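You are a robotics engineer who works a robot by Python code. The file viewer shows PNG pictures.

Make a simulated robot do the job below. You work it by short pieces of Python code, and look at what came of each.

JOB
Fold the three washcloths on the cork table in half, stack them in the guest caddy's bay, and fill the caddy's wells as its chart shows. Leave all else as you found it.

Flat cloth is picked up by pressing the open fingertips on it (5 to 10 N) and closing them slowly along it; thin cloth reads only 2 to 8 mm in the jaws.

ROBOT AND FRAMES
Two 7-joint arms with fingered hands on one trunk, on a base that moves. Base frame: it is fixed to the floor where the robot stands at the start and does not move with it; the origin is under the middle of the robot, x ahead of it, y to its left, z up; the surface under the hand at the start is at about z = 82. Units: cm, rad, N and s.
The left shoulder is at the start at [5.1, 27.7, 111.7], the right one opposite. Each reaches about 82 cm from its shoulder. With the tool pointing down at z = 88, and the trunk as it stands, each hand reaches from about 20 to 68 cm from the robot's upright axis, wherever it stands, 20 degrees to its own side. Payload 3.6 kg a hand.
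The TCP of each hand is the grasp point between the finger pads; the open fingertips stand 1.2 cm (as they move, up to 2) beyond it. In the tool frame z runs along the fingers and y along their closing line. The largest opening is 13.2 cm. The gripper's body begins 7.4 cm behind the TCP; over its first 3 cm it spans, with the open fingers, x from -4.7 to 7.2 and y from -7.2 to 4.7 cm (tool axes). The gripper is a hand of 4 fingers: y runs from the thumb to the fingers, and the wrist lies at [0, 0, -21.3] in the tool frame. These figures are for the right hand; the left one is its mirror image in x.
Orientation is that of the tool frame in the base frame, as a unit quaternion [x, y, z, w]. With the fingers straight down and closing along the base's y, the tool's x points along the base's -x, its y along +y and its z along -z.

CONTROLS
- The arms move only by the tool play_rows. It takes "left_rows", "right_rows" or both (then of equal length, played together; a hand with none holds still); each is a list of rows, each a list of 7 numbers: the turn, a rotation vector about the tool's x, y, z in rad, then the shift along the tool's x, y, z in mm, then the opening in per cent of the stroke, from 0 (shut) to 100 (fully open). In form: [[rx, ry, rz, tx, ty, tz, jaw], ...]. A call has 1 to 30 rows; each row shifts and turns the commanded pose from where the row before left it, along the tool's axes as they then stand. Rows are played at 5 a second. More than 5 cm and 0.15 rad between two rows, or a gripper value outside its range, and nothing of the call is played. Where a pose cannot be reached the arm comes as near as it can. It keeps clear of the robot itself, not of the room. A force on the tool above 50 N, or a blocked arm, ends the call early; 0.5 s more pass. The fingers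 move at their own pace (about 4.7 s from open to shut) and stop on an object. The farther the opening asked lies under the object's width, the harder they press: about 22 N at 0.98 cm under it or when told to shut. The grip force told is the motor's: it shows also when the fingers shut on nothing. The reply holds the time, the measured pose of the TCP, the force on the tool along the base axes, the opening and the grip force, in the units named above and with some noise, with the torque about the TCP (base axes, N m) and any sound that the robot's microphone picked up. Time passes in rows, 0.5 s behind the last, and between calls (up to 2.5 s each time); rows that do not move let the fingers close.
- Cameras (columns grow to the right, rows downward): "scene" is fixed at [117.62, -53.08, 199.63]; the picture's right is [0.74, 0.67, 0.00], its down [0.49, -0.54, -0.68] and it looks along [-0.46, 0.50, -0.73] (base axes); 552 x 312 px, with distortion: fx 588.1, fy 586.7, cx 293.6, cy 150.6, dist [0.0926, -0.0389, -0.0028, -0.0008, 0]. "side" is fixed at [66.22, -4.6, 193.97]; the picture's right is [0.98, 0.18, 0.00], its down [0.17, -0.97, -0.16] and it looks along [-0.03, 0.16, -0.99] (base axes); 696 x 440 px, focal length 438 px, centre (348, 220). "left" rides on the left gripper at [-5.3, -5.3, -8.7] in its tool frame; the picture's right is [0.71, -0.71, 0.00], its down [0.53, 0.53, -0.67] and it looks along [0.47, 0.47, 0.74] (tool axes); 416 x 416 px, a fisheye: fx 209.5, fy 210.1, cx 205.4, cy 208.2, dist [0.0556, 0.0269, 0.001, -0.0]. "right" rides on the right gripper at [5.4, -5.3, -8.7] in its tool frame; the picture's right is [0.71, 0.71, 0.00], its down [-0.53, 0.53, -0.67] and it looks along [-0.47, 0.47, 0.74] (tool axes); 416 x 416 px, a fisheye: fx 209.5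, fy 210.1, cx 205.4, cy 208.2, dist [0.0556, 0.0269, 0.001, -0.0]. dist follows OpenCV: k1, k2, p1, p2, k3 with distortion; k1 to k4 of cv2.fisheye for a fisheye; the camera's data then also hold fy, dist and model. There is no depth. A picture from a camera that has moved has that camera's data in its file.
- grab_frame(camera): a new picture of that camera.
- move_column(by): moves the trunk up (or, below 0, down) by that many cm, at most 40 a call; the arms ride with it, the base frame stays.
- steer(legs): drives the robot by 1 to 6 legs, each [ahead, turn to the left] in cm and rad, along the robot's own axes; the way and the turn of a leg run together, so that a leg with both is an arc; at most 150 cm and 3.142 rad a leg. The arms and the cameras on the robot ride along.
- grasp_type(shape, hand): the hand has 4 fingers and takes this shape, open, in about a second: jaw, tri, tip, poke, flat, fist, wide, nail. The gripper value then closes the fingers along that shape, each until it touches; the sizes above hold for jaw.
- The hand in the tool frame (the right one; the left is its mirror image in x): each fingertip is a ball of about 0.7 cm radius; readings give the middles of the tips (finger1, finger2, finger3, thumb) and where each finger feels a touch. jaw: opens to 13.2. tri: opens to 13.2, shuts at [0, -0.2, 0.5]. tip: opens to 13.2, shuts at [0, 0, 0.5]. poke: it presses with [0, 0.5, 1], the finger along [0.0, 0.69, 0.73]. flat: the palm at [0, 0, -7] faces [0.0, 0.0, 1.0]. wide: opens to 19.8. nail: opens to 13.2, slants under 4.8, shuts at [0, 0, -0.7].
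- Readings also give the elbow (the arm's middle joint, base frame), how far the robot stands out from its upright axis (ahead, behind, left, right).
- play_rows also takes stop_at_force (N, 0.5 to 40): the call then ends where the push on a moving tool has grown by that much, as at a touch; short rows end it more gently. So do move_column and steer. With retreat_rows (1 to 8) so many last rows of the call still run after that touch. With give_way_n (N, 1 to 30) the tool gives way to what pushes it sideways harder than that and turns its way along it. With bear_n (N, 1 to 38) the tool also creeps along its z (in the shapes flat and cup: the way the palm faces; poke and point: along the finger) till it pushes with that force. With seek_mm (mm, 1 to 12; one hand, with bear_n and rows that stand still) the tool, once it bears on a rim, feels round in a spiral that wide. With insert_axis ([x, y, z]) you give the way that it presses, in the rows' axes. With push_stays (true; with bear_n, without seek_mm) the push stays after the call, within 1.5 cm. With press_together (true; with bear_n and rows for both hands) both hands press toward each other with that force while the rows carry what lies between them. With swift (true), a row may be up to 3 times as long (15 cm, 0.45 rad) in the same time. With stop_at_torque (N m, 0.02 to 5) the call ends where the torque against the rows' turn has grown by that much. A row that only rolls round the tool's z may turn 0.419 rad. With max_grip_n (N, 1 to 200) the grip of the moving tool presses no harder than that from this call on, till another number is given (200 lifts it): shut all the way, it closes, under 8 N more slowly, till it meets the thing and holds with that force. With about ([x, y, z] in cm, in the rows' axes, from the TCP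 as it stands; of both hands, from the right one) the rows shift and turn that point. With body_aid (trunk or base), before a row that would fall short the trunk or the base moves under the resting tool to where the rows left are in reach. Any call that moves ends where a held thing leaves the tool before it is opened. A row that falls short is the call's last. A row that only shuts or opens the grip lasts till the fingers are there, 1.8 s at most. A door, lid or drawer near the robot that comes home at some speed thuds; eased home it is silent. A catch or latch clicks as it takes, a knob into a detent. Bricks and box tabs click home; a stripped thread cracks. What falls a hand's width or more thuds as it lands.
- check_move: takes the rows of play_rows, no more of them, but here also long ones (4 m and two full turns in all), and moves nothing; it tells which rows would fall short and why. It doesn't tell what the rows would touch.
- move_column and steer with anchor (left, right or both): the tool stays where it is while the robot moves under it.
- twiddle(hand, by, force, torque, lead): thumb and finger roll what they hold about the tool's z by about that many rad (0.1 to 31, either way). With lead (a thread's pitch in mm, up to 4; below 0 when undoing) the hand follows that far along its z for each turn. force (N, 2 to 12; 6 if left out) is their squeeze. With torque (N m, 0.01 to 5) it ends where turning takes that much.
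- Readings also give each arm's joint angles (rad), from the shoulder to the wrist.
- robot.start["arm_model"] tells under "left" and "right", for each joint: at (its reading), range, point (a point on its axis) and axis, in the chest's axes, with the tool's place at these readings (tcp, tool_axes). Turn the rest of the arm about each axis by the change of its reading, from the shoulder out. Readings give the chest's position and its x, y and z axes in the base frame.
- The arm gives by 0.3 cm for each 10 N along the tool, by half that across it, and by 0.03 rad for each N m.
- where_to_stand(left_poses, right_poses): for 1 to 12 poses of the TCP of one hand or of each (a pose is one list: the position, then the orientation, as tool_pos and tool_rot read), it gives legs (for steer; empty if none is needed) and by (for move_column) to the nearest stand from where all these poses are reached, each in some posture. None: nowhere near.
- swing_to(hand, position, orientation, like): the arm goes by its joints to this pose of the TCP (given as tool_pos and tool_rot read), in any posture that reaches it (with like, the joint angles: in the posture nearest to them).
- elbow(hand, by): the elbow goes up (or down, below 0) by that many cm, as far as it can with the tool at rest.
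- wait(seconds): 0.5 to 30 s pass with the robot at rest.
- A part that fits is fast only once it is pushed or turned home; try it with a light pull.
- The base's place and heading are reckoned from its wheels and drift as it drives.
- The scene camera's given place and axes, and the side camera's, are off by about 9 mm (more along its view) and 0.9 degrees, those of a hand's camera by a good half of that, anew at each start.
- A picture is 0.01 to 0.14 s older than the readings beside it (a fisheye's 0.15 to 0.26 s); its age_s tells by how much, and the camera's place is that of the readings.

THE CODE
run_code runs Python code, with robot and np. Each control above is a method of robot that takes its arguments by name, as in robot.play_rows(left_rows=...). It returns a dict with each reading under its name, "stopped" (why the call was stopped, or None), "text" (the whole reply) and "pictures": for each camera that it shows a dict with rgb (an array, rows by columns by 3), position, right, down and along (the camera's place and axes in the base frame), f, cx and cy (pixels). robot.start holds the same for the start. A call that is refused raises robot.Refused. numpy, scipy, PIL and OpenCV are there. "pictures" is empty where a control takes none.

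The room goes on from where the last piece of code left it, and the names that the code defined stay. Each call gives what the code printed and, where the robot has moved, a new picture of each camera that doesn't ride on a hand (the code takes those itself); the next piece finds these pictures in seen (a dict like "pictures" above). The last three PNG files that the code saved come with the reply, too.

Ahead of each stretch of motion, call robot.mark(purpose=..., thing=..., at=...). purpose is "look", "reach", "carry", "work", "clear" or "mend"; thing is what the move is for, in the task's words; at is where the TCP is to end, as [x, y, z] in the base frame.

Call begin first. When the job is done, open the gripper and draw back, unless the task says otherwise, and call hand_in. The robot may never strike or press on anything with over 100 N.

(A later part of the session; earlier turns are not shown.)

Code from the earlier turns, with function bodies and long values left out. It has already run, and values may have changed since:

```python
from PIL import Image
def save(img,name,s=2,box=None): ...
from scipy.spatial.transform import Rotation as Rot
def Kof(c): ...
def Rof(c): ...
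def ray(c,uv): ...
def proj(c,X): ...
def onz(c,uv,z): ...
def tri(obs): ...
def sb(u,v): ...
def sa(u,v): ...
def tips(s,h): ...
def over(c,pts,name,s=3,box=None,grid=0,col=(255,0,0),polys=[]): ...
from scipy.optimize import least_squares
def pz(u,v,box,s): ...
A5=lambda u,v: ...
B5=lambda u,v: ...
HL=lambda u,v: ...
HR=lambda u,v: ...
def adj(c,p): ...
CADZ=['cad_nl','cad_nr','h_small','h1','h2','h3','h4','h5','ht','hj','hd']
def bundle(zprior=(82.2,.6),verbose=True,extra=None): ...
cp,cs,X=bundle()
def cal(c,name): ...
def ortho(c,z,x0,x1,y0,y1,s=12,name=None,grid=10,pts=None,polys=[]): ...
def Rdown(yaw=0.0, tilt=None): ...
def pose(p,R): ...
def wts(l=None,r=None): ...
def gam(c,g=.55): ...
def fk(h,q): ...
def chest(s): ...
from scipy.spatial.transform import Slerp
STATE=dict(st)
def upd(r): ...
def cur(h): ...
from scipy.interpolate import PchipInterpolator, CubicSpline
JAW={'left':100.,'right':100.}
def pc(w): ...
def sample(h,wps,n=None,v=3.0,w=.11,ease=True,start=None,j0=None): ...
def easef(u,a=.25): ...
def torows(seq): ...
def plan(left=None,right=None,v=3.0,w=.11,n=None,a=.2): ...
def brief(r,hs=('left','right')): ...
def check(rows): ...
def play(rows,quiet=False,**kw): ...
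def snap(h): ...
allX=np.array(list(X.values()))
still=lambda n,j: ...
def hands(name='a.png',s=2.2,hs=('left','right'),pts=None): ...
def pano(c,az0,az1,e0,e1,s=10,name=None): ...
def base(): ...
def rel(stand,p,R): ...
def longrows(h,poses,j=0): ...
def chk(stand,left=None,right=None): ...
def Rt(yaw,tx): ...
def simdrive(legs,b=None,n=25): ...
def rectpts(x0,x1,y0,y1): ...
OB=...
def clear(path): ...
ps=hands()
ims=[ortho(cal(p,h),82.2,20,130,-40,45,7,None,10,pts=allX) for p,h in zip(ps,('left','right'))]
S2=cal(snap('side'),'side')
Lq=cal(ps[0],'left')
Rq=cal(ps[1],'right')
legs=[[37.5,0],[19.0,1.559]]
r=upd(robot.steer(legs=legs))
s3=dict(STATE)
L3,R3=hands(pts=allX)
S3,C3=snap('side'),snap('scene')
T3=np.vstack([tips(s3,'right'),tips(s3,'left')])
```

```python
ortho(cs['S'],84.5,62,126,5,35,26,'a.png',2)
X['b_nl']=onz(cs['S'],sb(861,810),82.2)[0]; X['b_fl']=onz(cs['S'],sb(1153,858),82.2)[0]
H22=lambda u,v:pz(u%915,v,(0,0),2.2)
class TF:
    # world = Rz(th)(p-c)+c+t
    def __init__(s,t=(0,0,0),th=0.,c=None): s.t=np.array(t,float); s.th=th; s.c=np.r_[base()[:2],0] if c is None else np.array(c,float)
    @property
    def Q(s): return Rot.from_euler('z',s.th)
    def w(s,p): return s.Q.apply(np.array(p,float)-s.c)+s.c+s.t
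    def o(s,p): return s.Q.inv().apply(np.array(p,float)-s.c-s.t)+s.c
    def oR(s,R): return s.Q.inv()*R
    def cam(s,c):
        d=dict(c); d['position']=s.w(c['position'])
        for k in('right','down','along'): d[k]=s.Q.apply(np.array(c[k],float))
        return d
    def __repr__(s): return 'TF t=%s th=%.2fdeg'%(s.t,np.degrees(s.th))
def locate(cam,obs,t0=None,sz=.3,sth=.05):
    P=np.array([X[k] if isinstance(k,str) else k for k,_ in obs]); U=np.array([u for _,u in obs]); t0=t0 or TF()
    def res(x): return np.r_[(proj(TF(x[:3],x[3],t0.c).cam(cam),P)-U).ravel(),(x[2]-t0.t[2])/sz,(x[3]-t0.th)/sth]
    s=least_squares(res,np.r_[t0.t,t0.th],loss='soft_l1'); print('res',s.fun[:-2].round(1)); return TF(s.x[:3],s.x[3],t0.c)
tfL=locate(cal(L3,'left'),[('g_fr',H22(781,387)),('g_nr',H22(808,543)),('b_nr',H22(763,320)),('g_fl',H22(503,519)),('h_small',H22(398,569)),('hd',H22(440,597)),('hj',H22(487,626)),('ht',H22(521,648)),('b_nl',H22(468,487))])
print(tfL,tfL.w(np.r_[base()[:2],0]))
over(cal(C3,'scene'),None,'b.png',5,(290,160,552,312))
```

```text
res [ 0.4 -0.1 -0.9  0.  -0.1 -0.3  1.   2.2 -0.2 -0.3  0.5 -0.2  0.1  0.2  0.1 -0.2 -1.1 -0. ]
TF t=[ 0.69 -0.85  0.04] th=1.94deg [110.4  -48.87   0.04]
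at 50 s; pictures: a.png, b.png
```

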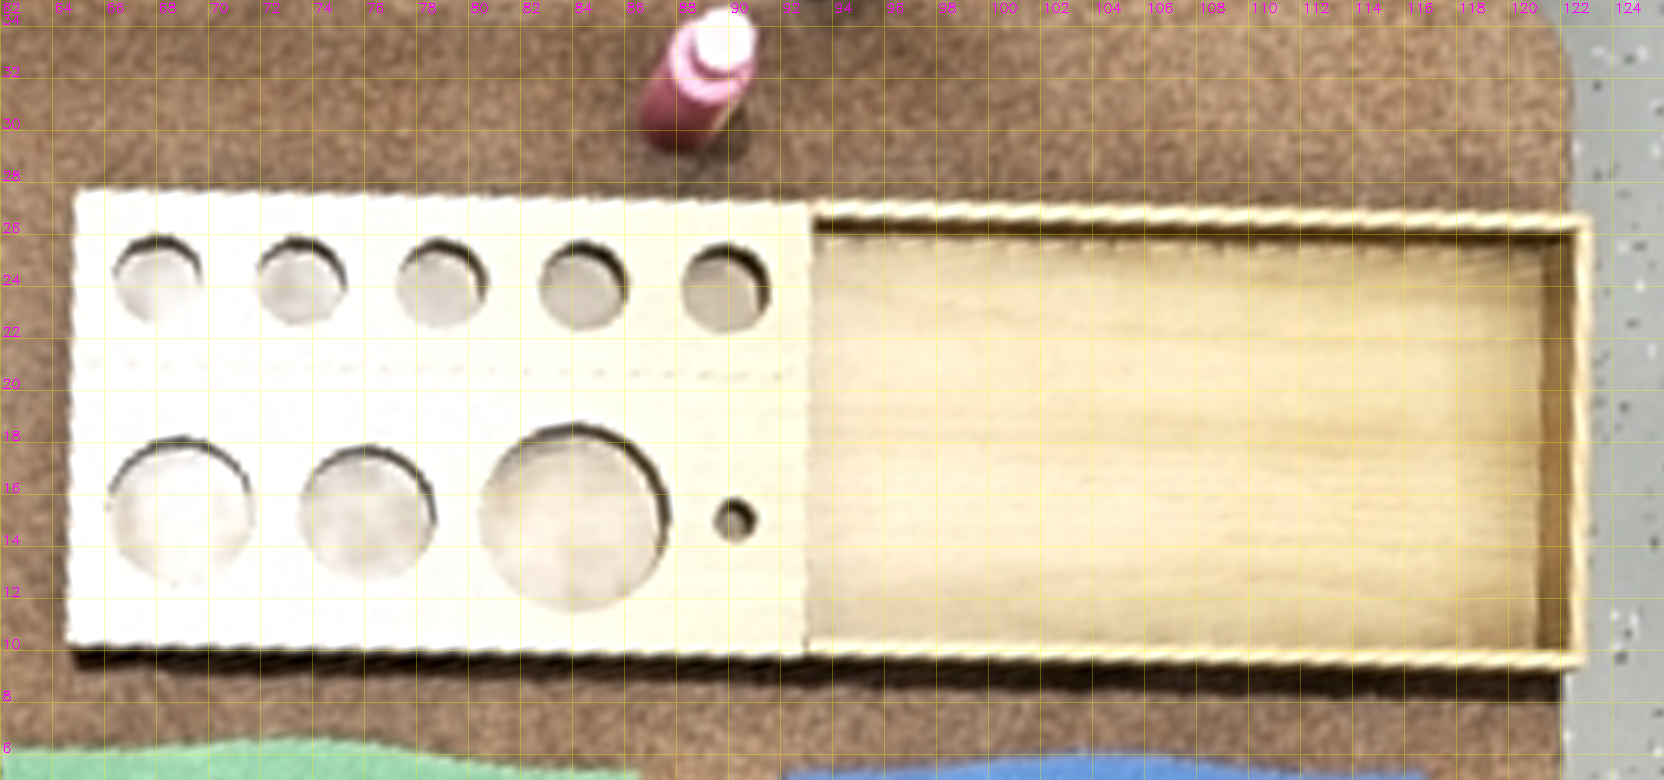

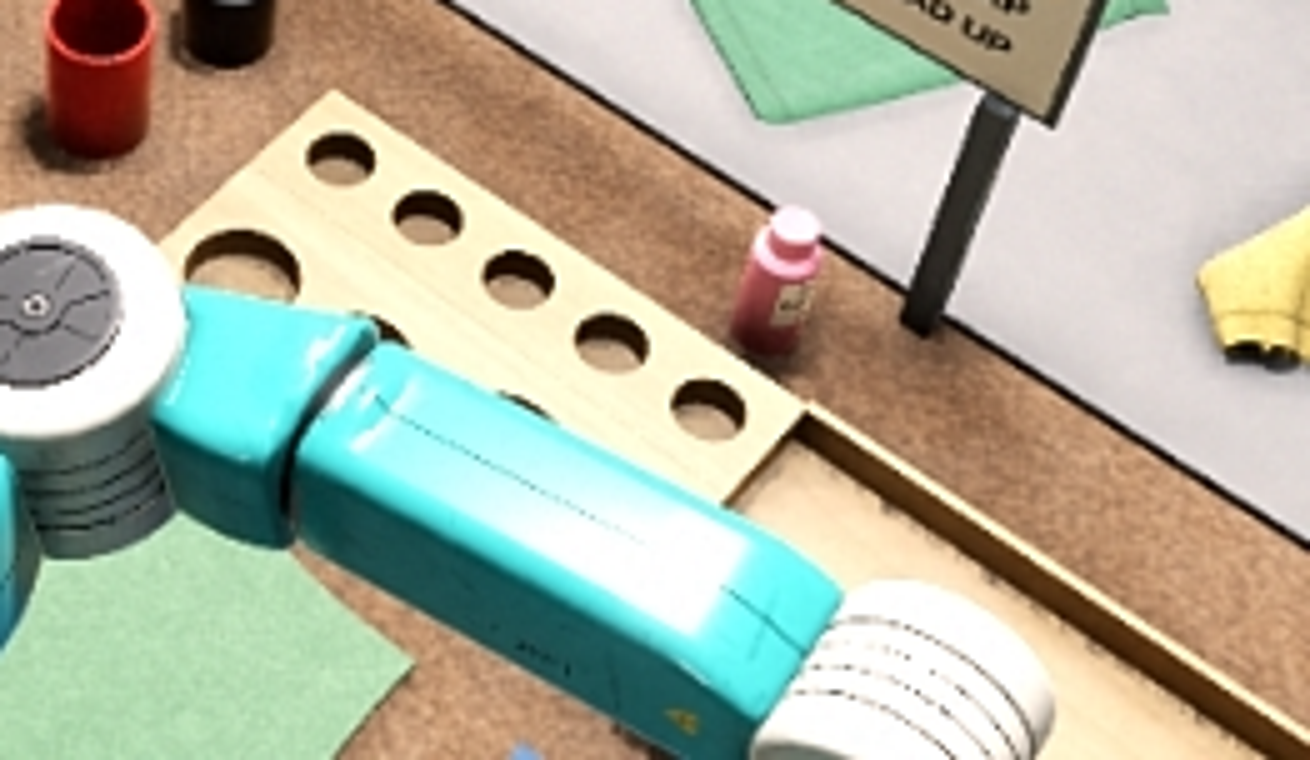

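```python
def Rty(yaw,tilt): return Rot.from_euler('z',np.radians(yaw))*Rot.from_euler('x',np.radians(tilt))*Rdown(0)
TFS={'left':tfL,'right':TF(tfL.t+[0,0,-.4],tfL.th,tfL.c)}
def curw(h):
    p,R=cur(h); return TFS[h].w(p),TFS[h].Q*R
def pairplan(wps,v=3.0,n=None,a=.2,jaw=None,sep=None):
    """wps: (mid xyz world, line angle deg, Rot world[, jaw%]) ; both hands in step"""
    (pl,Rl),(pr,Rr)=curw('left'),curw('right'); d=pr-pl; s0=np.linalg.norm(d[:2]); s1=sep or s0
    K=[np.r_[(pl+pr)/2,np.degrees(np.arctan2(d[1],d[0])),s0,d[2]]]+[np.r_[q[0],q[1],s1,0] for q in wps]; K=np.array(K)
    J=[JAW['left']]; 
    for q in wps: J.append(q[3] if len(q)>3 else J[-1])
    RL=[Rl]+[q[2] for q in wps]; RR=[Rr]+[q[2] for q in wps]
    dd=[max(np.linalg.norm(K[i+1,:3]-K[i,:3])/v,(RL[i].inv()*RL[i+1]).magnitude()/.11,abs(J[i+1]-J[i])/4.2,.3) for i in range(len(wps))]
    t=np.r_[0,np.cumsum(dd)]; tot=t[-1]; t/=tot; f=PchipInterpolator(t,K); sl={'left':Slerp(t,Rot.concatenate(RL)),'right':Slerp(t,Rot.concatenate(RR))}
    N=n or int(np.ceil(tot/(1-a))); ss=np.clip(easef(np.linspace(0,1,N+1),a),0,1); out={}
    for h,sg in(('left',-.5),('right',.5)):
        seq=[]
        for s in ss:
            k=f(s); an=np.radians(k[3]); p=k[:3]+sg*np.array([k[4]*np.cos(an),k[4]*np.sin(an),k[5]])
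            seq.append((TFS[h].o(p),TFS[h].oR(sl[h](s)),float(np.interp(s,t,J))))
        out[h+'_rows']=torows(seq)
    return out
def check(rows):
    N=len(next(iter(rows.values())))
    if N>30: print('(first 30 of',N,')'); rows={k:x[:30] for k,x in rows.items()}
    t=robot.check_move(**rows)['text']; print([l[:400] for l in t.split('\n') if 'fingertips' not in l]); return 'short' not in t
def onx(c,uv,x): d=ray(c,uv); return c['position']+d*((x-c['position'][0])/d[:,0])[:,None]
print(onx(cs['C'],[pz(284,835,(100,70),5),pz(249,648,(100,70),5),pz(688,528,(100,70),5),pz(480,700,(100,70),5)],42.3))
print(curw('left')[0],curw('right')[0])
robot.mark(purpose='carry',thing='folded white washcloth to the bay',at=list(TFS['left'].o((97.6,14.8,86))))
rows=pairplan([((108.6,17,99.3),-2,Rty(7,28)),((107.8,24,97.5),-.9,Rty(7,38))])
print(len(rows['left_rows']))
if check(rows):
    r=play(rows); L4,R4=hands()
    save(snap('scene'),'b.png',5,(330,130,552,312)); save(snap('side'),'c.png',5,(410,110,660,330))
```

```text
[[ 42.3  -18.51  86.5 ]
 [ 42.3  -17.41  99.6 ]
 [ 42.3    7.32  85.52]
 [ 42.3   -6.8   85.09]]
[107.62  -5.48  98.84] [127.74  -8.13  98.72]
14
['every row is in reach']
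t 54.9 stopped: None
  left pos [99.12, 25.54, 97.22] rot [-0.043, 0.945, 0.325, -0.013] F [0.1, -0.3, -0.5] w 1.4 gf 21.8 elb [81.79, -9.89, 113.98]
  right pos [119.43, 24.53, 97.72] rot [-0.043, 0.945, 0.324, -0.014] F [-0.4, -0.1, 0.9] w 1.36 gf 21.7 elb [134.12, -14.2, 114.3]
  + left joints allow a turn about the tool's z of [0.873, -5.411]
  + right joints allow a turn about the tool's z of [2.443, -3.491]
at 56 s; pictures: scene, side, a.png, b.png, c.png
```

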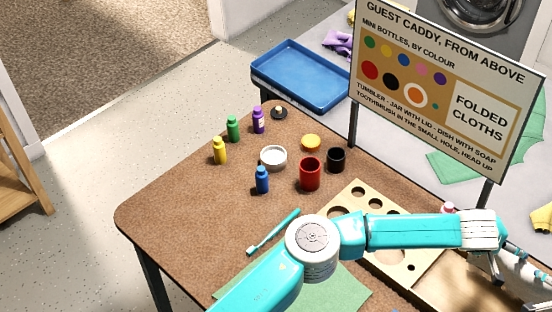

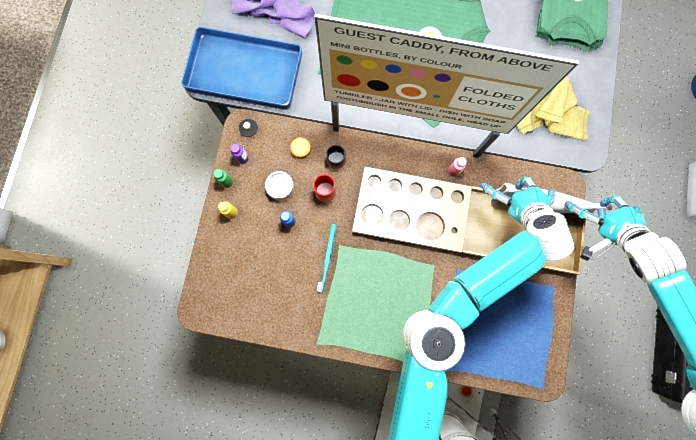

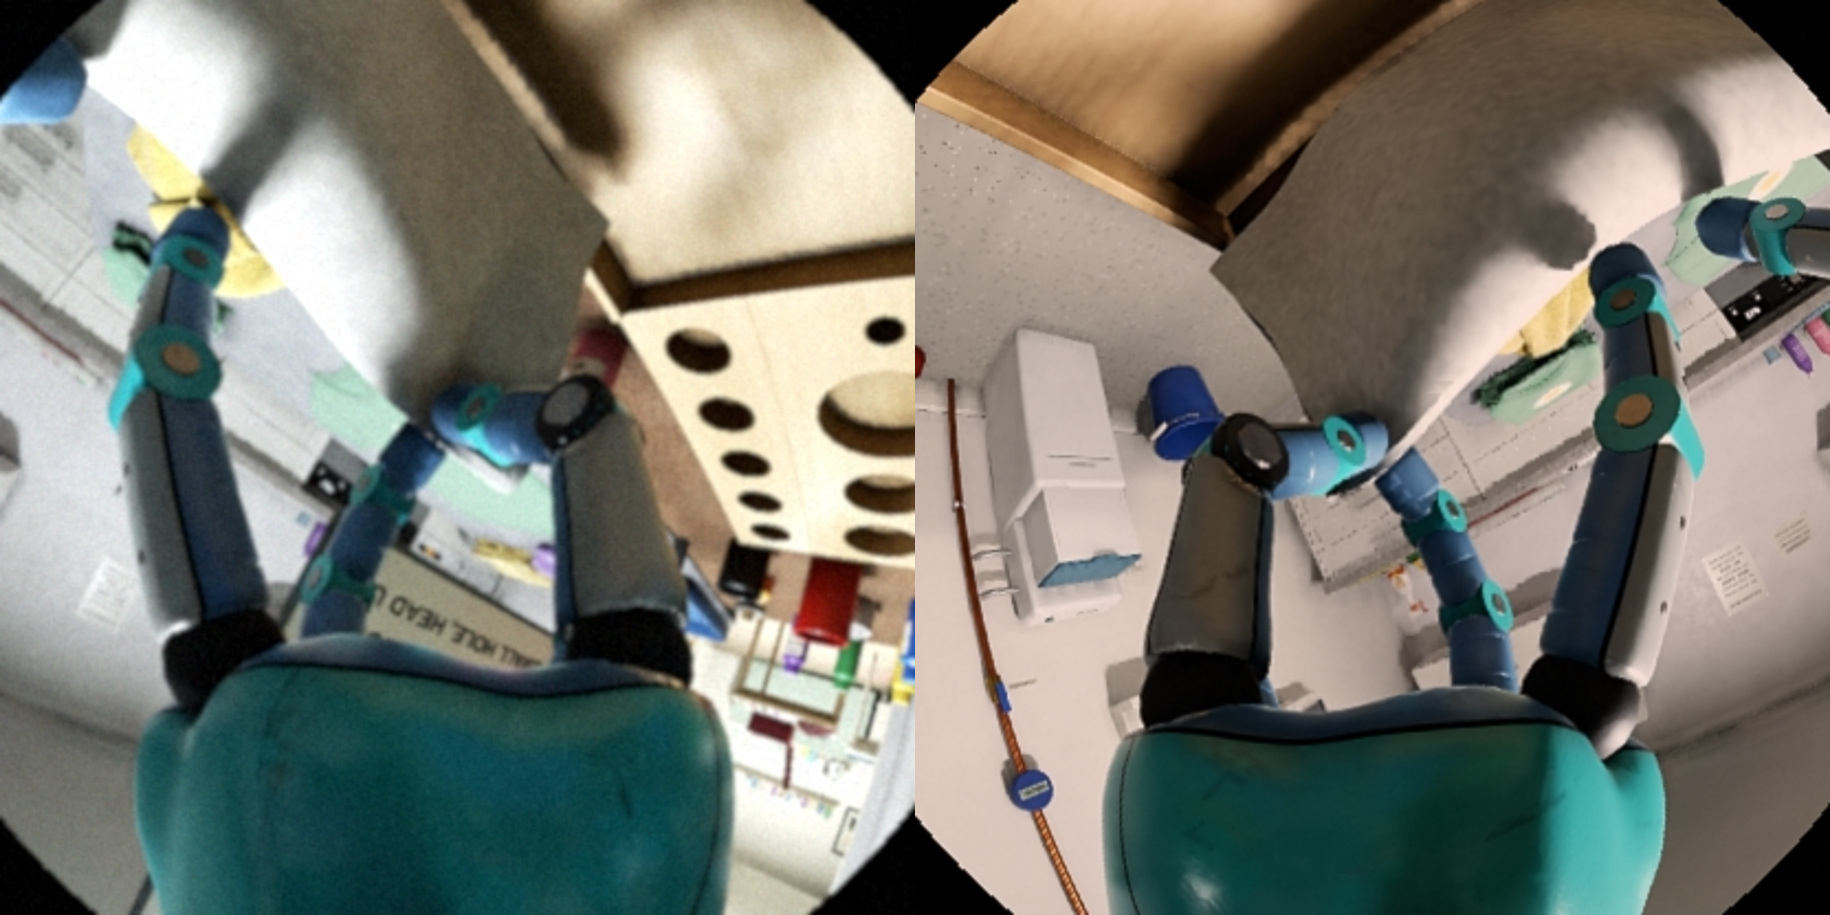

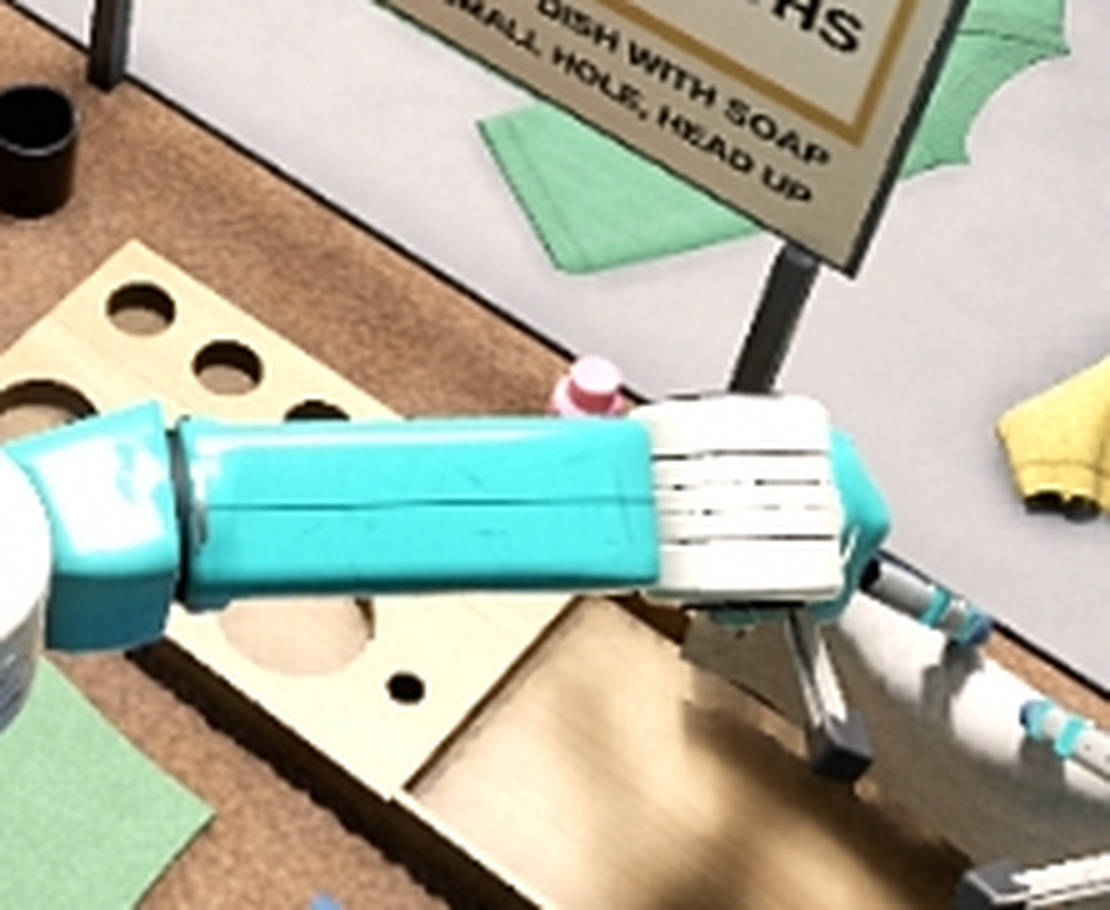

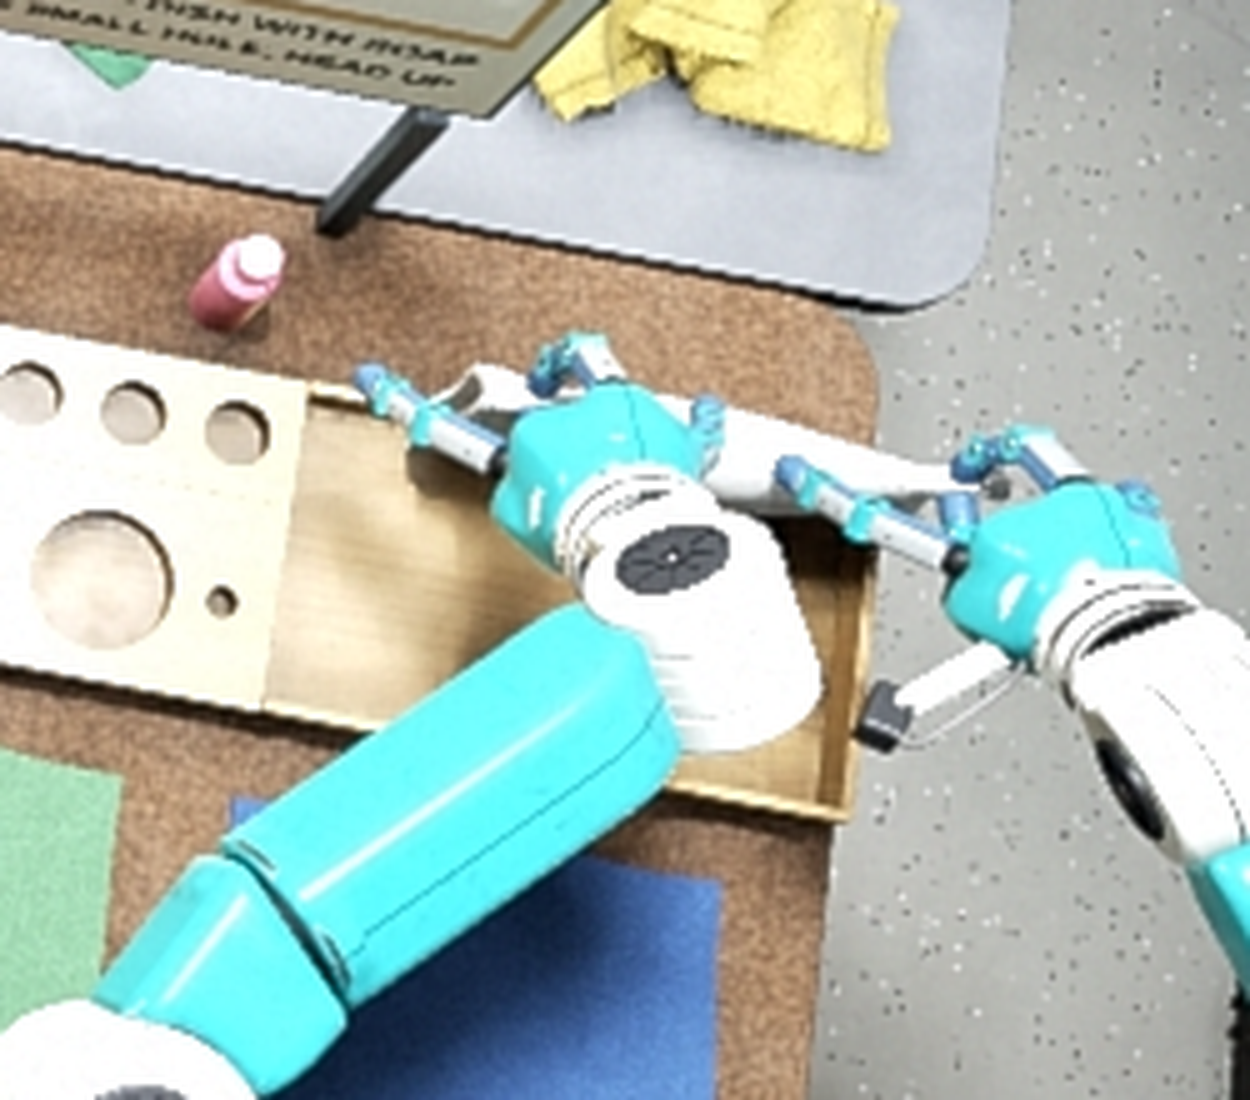

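```python
s4=dict(STATE)
X['bay_fl']=np.array([93.25,26.65,84.5]); X['bay_fr']=np.array([122.6,26.15,84.5])
tfL=locate(cal(L4,'left'),[('h5',H22(699,350)),('h4',H22(727,413)),('h3',H22(747,463)),('h2',H22(760,501)),('h1',H22(770,533)),('h_small',H22(885,330)),('hj',H22(881,492))],tfL,sth=.01)
print(tfL)
Lw=tfL.cam(cal(L4,'left')); Rw_=TFS['right'].cam(cal(R4,'right'))
print(tri([(Lw,H22(609,226)),(cs['C'],pz(683,657,(330,130),5)),(cs['S'],pz(408,467,(410,110),5))]))
print(onx(Rw_,[H22(1210,270)],120.6),onx(Rw_,[H22(1210,270)],120), proj(Rw_,X['bay_fr'])*2.2+[915,0])
T4=np.vstack([tfL.w(tips(s4,'left')),TFS['right'].w(tips(s4,'right'))])
over(cal(snap('side'),'side'),T4,'c.png',6,(460,150,660,280))
```

```text
res [ 0.6  0.5 -0.2  0.5 -0.7 -0.4 -0.5 -0.4 -0.7 -1.3  0.2 -0.1  1.1  0.3]
TF t=[ 1.65 -1.02  0.  ] th=-0.11deg
(array([98.73, 23.73, 85.7 ]), [0.42, 0.06, 0.47])
[[120.6   24.61  86.56]] [[120.    23.65  87.73]] [[1193.93  281.87]]
at 56 s; pictures: c.png
```

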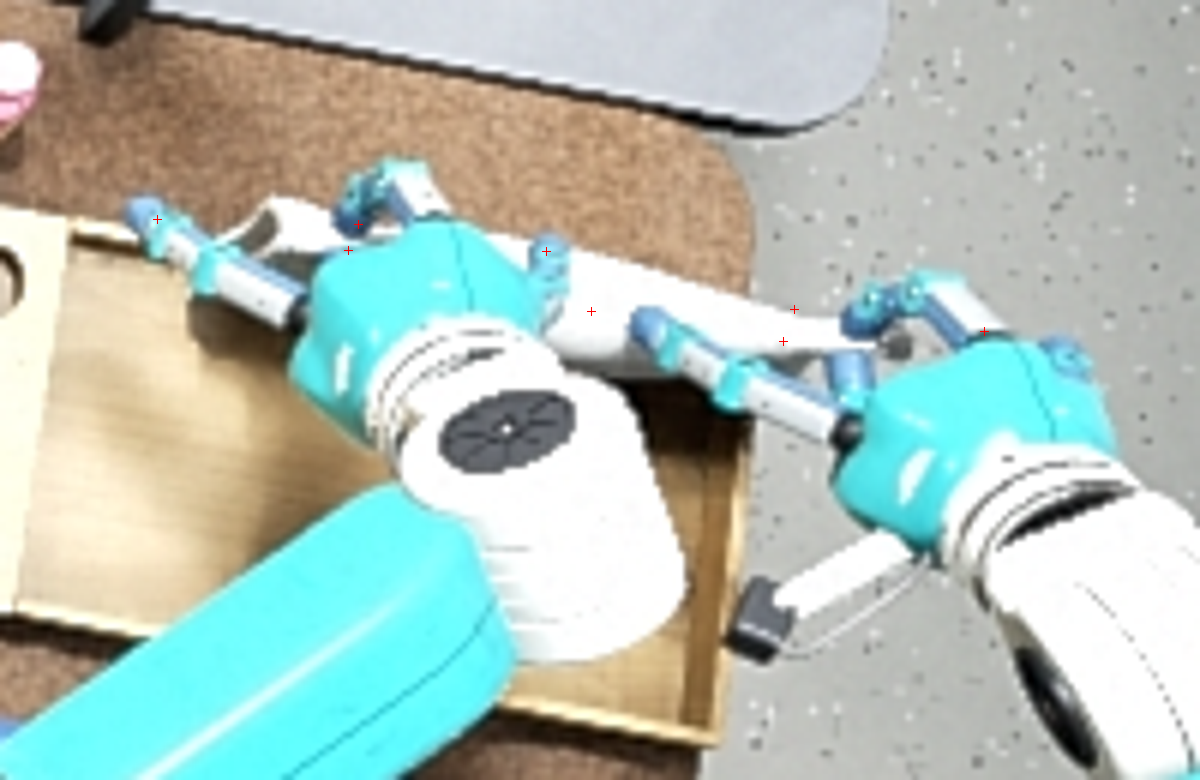

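```python
for s in (s3,s4): print(s['time_s'],s['robot x, y, heading'],s['chest position'],s['chest axes'])
S4=snap('side'); L5=snap('left')
print(L4['position'],L5['position'],L4['along'],L5['along'],L3['age_s'],L4['age_s'])
Image.fromarray(np.vstack([over(S3,None,None,6,(360,360,540,440),10),over(S4,None,None,6,(360,360,540,440),10)])).save('a.png')
Image.fromarray(np.hstack([over(tfL.cam(cal(L4,'left')),allX,None,2.2),over(tfL.cam(cal(L5,'left')),allX,None,2.2)])).save('b.png')
```

```text
46.1 [109.71, -48.02, 1.497] [109.97, -47.47, 109.9] [[0.0753, 0.996, -0.0474], [-0.9971, 0.0755, 0.0028], [0.0064, 0.0471, 0.9989]]
54.9 [109.57, -48.12, 1.498] [109.56, -47.2, 109.83] [[0.0744, 0.996, -0.0503], [-0.9972, 0.0745, -0.0001], [0.0036, 0.0502, 0.9987]]
[105.21  16.52 100.86] [105.29  16.56 100.88] [-0.54  0.78 -0.3 ] [-0.54  0.78 -0.3 ] 0.2 0.19
at 56 s; pictures: a.png, b.png
```

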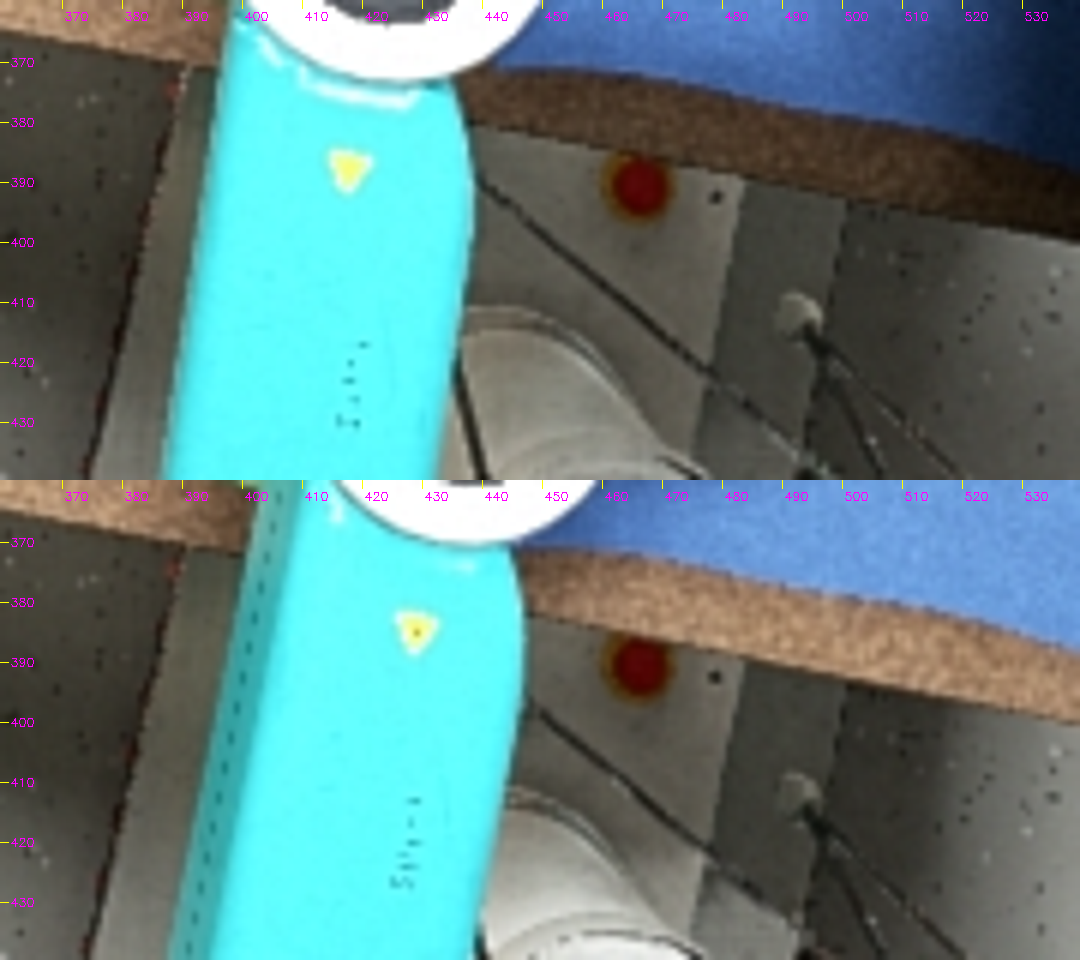

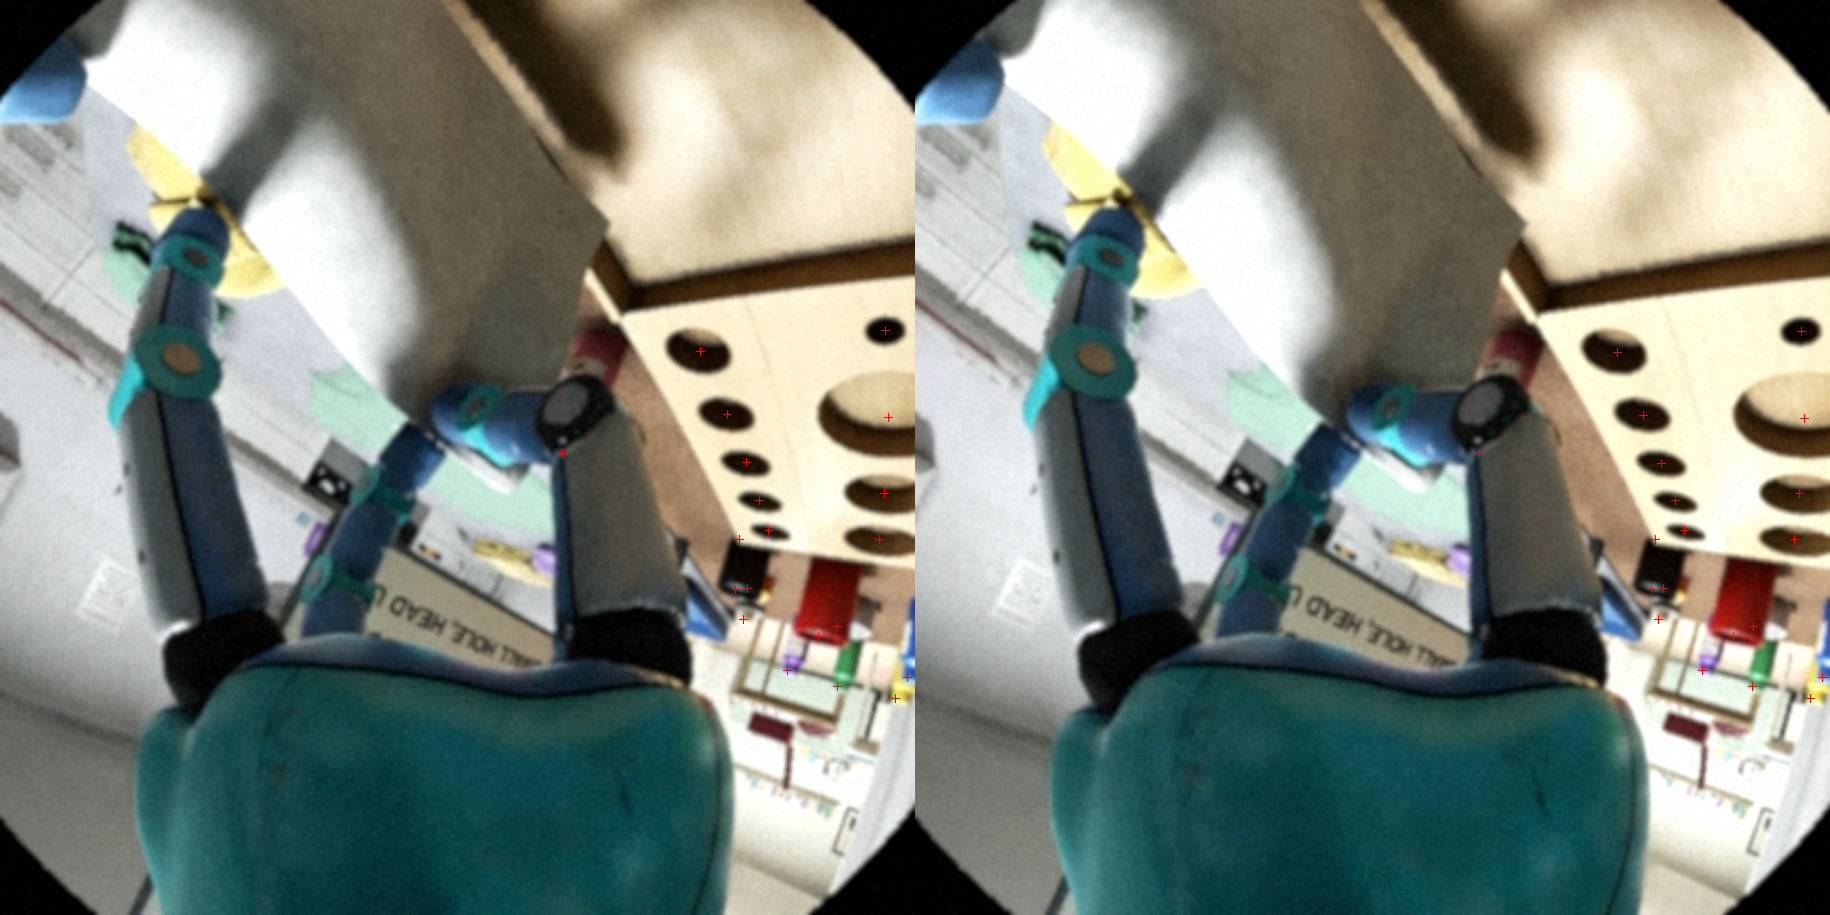

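```python
def toolcam(c,s,h):
    p=np.array(s[h+'_tool_pos']);R=Rot.from_quat(s[h+'_tool_rot']); d=dict(c); d['position']=R.inv().apply(c['position']-p)
    for k in('right','down','along'): d[k]=R.inv().apply(np.array(c[k],float))
    return d
tc=toolcam(cal(R4,'right'),s4,'right')
print('thumb knuckle, mid joint',onx(tc,[H22(1253,447),H22(1345,438)],.95))
c0=tfL.c
TFS={'left':TF((1.35,-.9,0),0,c0),'right':TF((.7,-.6,-.3),0,c0)}
print(curw('left')[0],curw('right')[0])
sep=np.linalg.norm((curw('left')[0]-curw('right')[0])[:2])+.35
rows=pairplan([((108.0,24.0,94.8),-.9,Rty(7,36)),((107.8,21.6,91.4),-.9,Rty(7,31)),((107.8,17.5,88.0),-.9,Rty(7,24)),((107.8,14.0,86.3),-.9,Rty(7,18))],n=20,sep=sep)
if check(rows):
    r=play(rows,stop_at_force=8); L4,R4=hands()
    save(snap('scene'),'b.png',5,(330,130,552,312)); save(snap('side'),'c.png',5,(410,110,660,330))
```

```text
thumb knuckle, mid joint [[ 0.95 -3.98 -3.51]
 [ 0.95 -2.01 -1.57]]
[100.47  24.64  97.22] [120.13  23.93  97.42]
['every row is in reach']
t 63.7 stopped: None
  left pos [96.47, 15.03, 86.31] rot [-0.059, 0.986, 0.156, -0.011] F [0.1, 0.1, 0.0] w 1.4 gf 22.2 elb [75.69, -10.61, 110.32]
  right pos [117.13, 14.46, 86.61] rot [-0.06, 0.986, 0.158, -0.009] F [-0.4, 0.2, 0.9] w 1.33 gf 22.0 elb [136.7, -14.0, 110.5]
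  + left joints allow a turn about the tool's z of [0.873, -5.411]
  + right joints allow a turn about the tool's z of [2.269, -3.665]
at 64 s; pictures: scene, side, a.png, b.png, c.png
```

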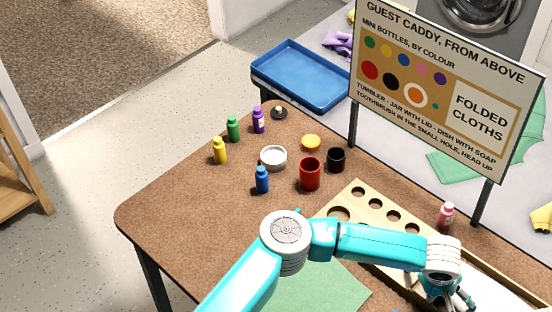

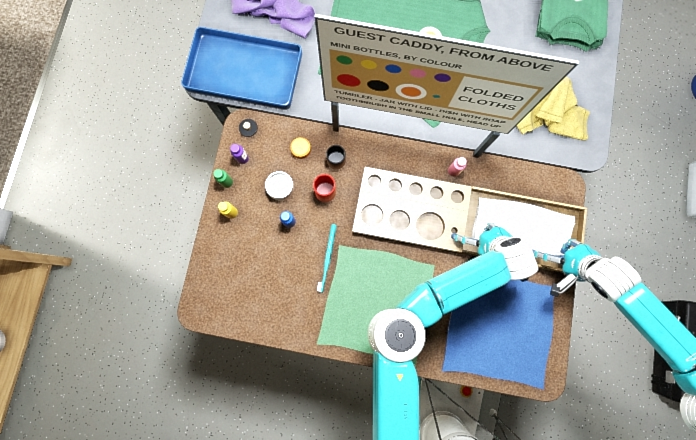

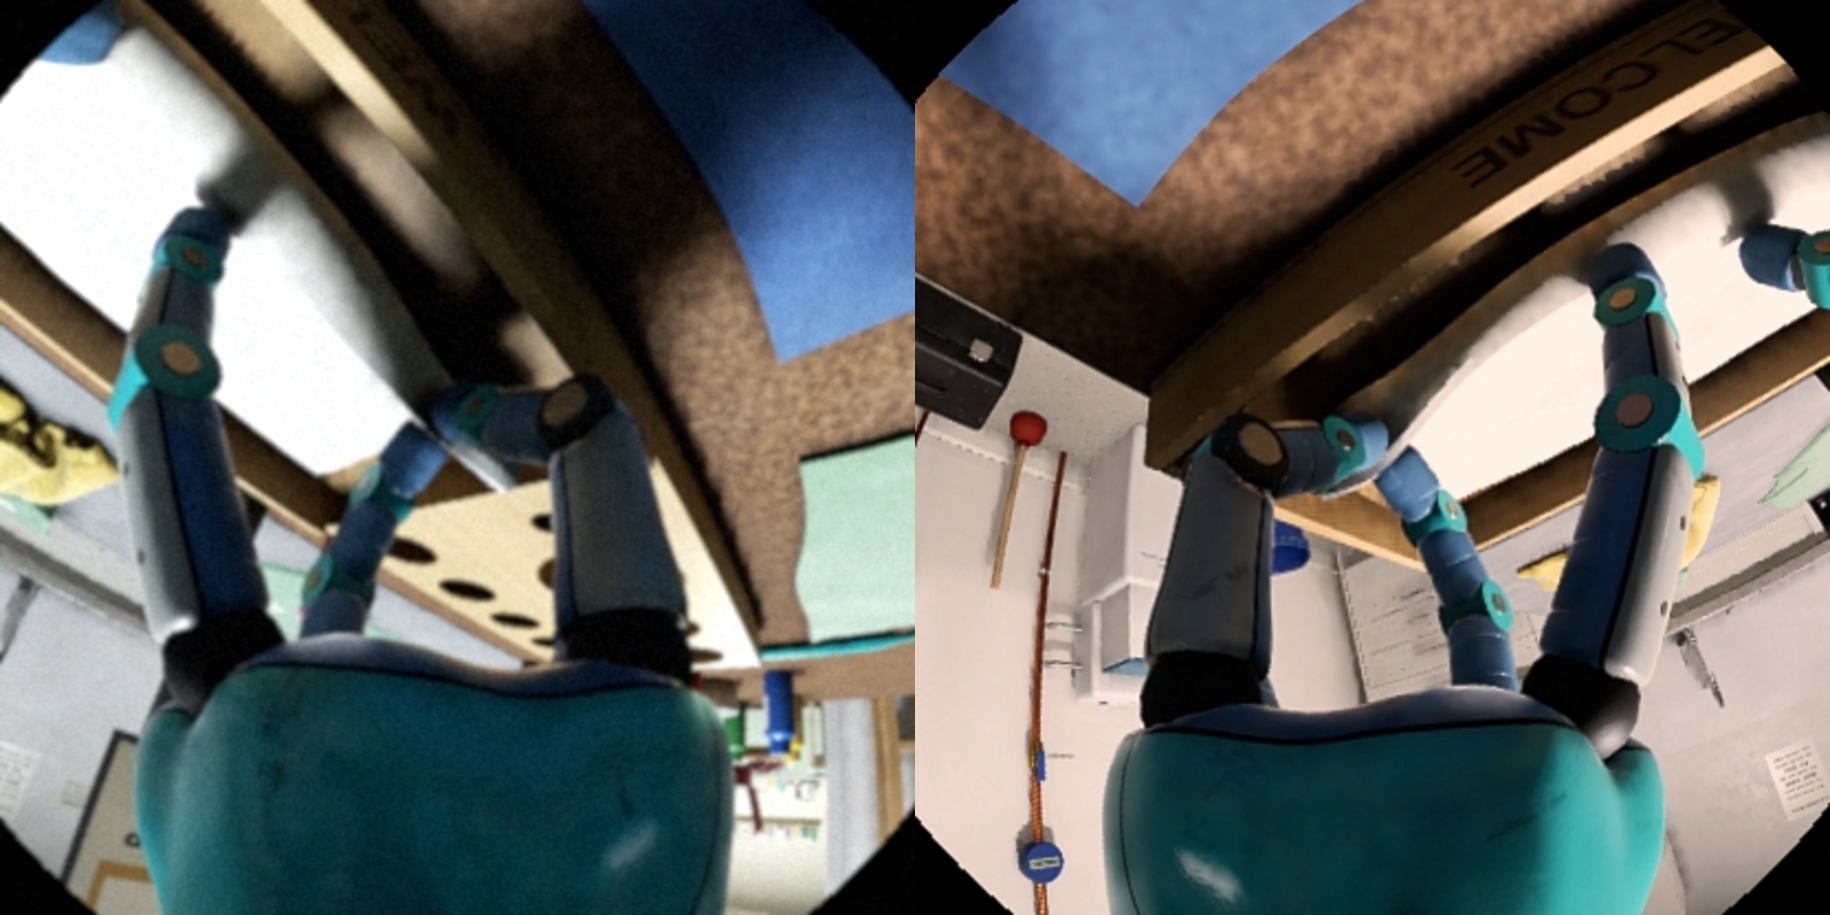

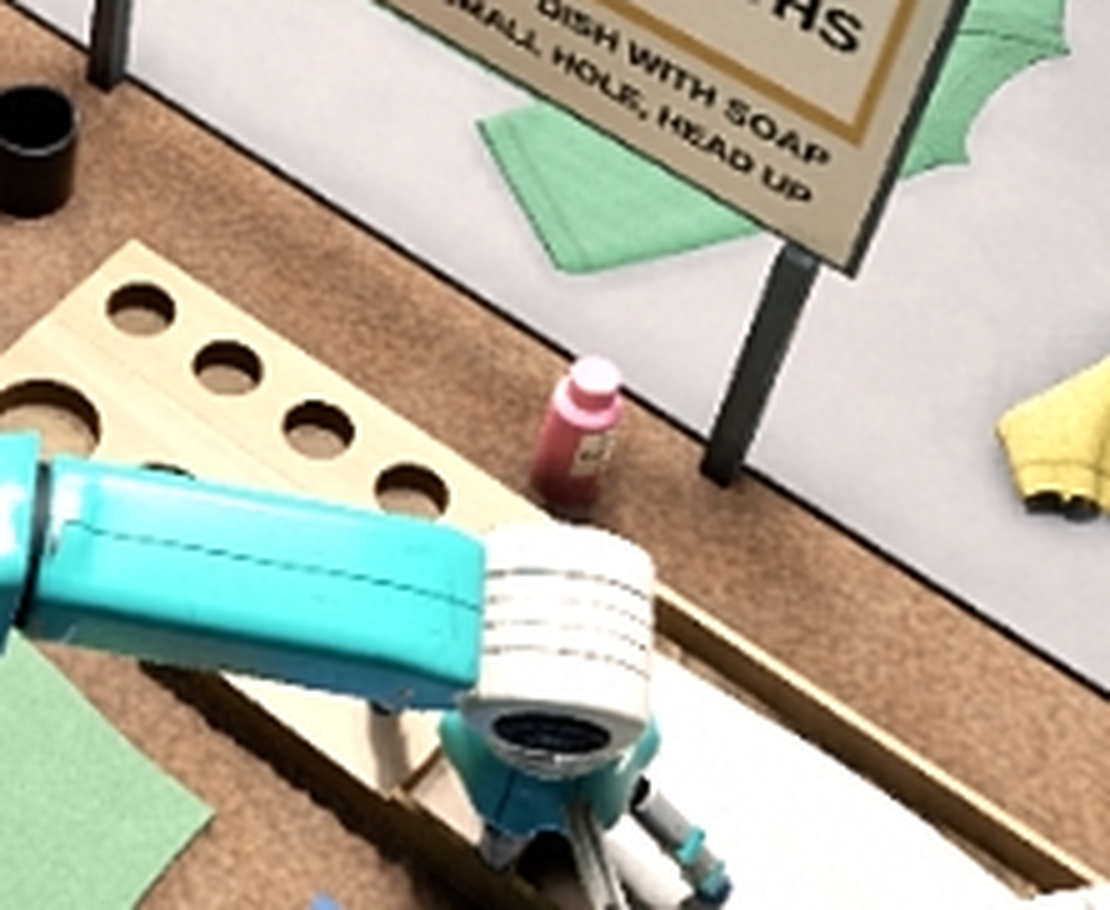

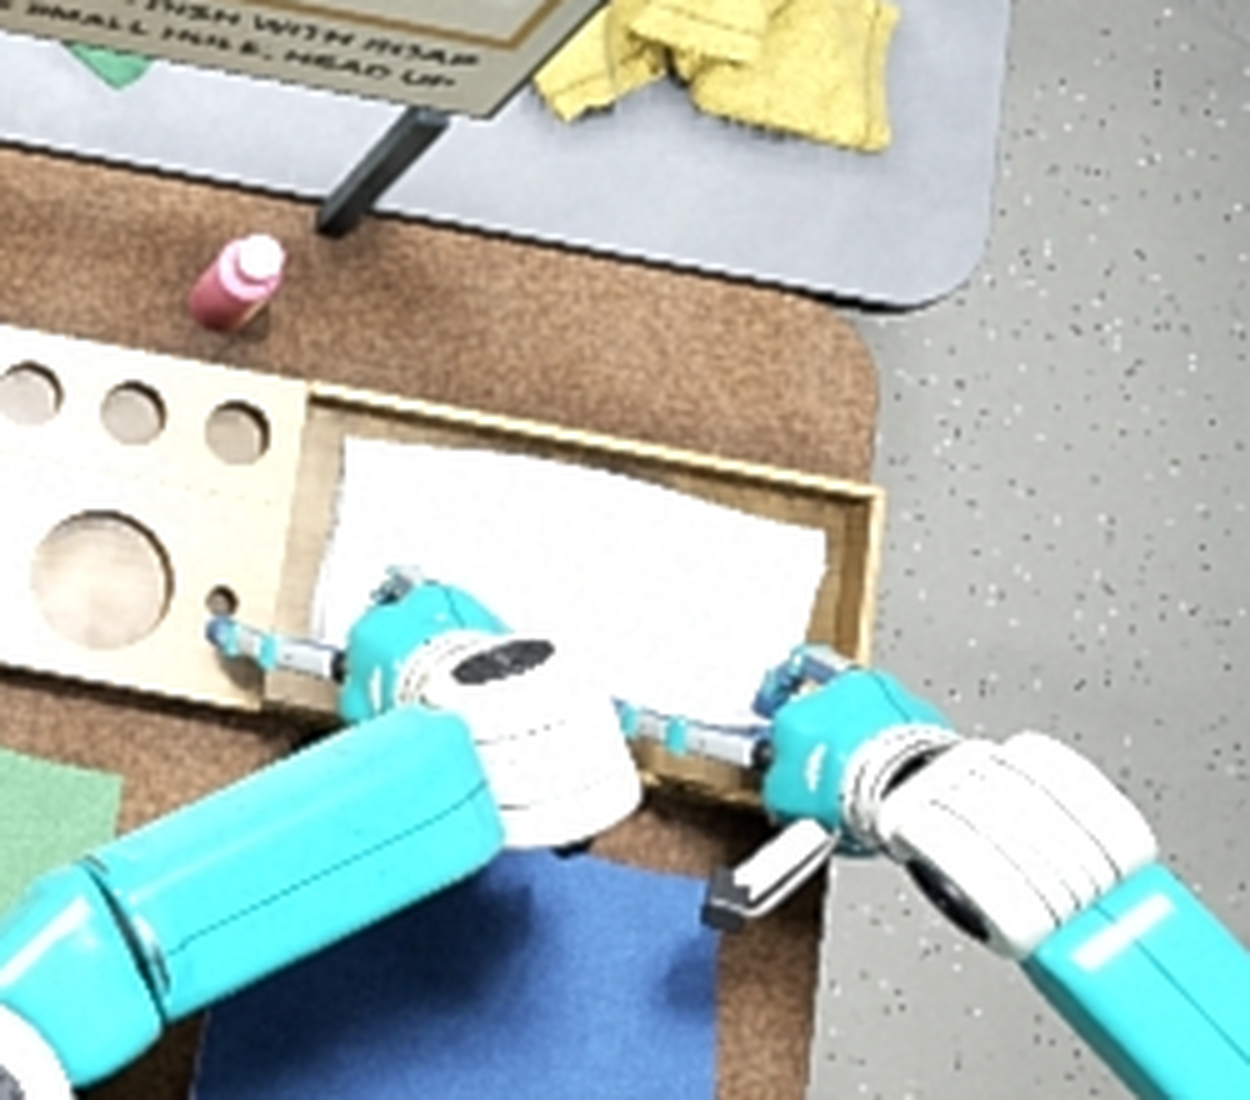

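```python
robot.mark(purpose='clear',thing='white washcloth',at=list(TFS['left'].o((97.8,13,90))))
rows=pairplan([((107.8,13.8,86.5),-.9,Rty(7,18),pc(2.8)),((107.8,13.2,89.5),-.9,Rty(8,16),pc(5))],n=9,a=.15)
r=play(rows)
print(X['b_nl'],X['b_fl'])
robot.mark(purpose='reach',thing='blue washcloth',at=list(TFS['left'].o((95.6,-7.1,83.4))))
rows=pairplan([((106.6,3,92),-.5,Rty(8,7)),((105.75,-7.1,89),0,Rty(8,0))],sep=20.3)
if check(rows): r=play(rows)
```

```text
t 66.0 stopped: None
  left pos [96.47, 14.33, 89.54] rot [-0.068, 0.988, 0.139, -0.01] F [0.2, 0.1, -0.2] w 4.93 gf 0.1 elb [75.5, -10.62, 111.99]
  right pos [117.1, 13.68, 89.82] rot [-0.069, 0.988, 0.139, -0.009] F [0.0, 0.2, 0.6] w 4.9 gf 0.0 elb [136.89, -14.0, 112.19]
  + left joints allow a turn about the tool's z of [0.873, -5.411]
  + right joints allow a turn about the tool's z of [2.269, -3.665]
[92.85  5.3  82.2 ] [117.89   5.55  82.2 ]
['every row is in reach']
t 68.3 stopped: None
  left pos [94.32, -6.28, 88.97] rot [-0.074, 0.997, 0.001, 0.003] F [-0.1, 0.2, 0.0] w 4.93 gf 0.1 elb [66.3, -14.2, 112.21]
  right pos [115.17, -6.54, 89.29] rot [-0.071, 0.997, -0.001, -0.001] F [0.6, -0.2, -0.1] w 4.93 gf 0.1 elb [142.91, -14.51, 113.4]
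  + left joints allow a turn about the tool's z of [1.396, -4.538]
  + right joints allow a turn about the tool's z of [1.745, -4.189]
at 68 s; pictures: scene, side
```

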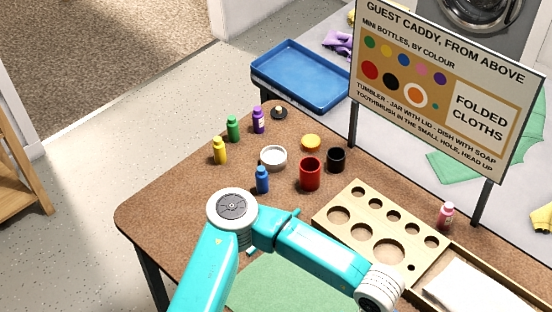

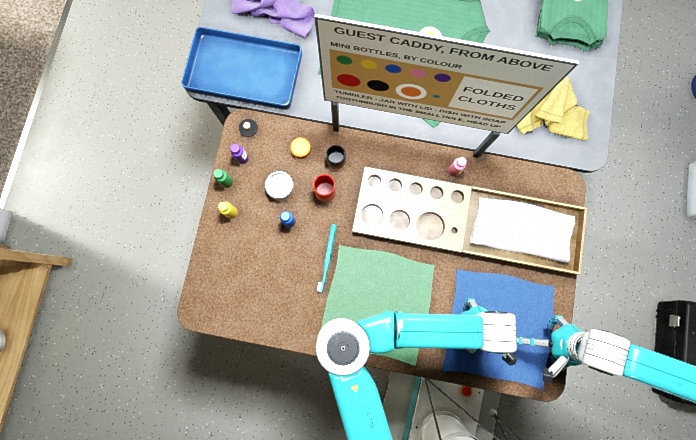

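```python
r=upd(robot.grab_frame(camera='side')) if False else None
S5=cal(snap('side'),'side'); L5,R5=hands()
ortho(S5,82.5,88,126,5,32,26,'b.png',2)
Image.fromarray(np.hstack([ortho(TFS[h].cam(cal(p,h)),82.2,85,125,-25,15,22,None,2,pts=[X[k] for k in X if k[:2] in('b_','g_')]+[curw(h)[0]]) for p,h in zip((L5,R5),('left','right'))])).save('c.png')
```

```text
at 68 s; pictures: a.png, b.png, c.png
```

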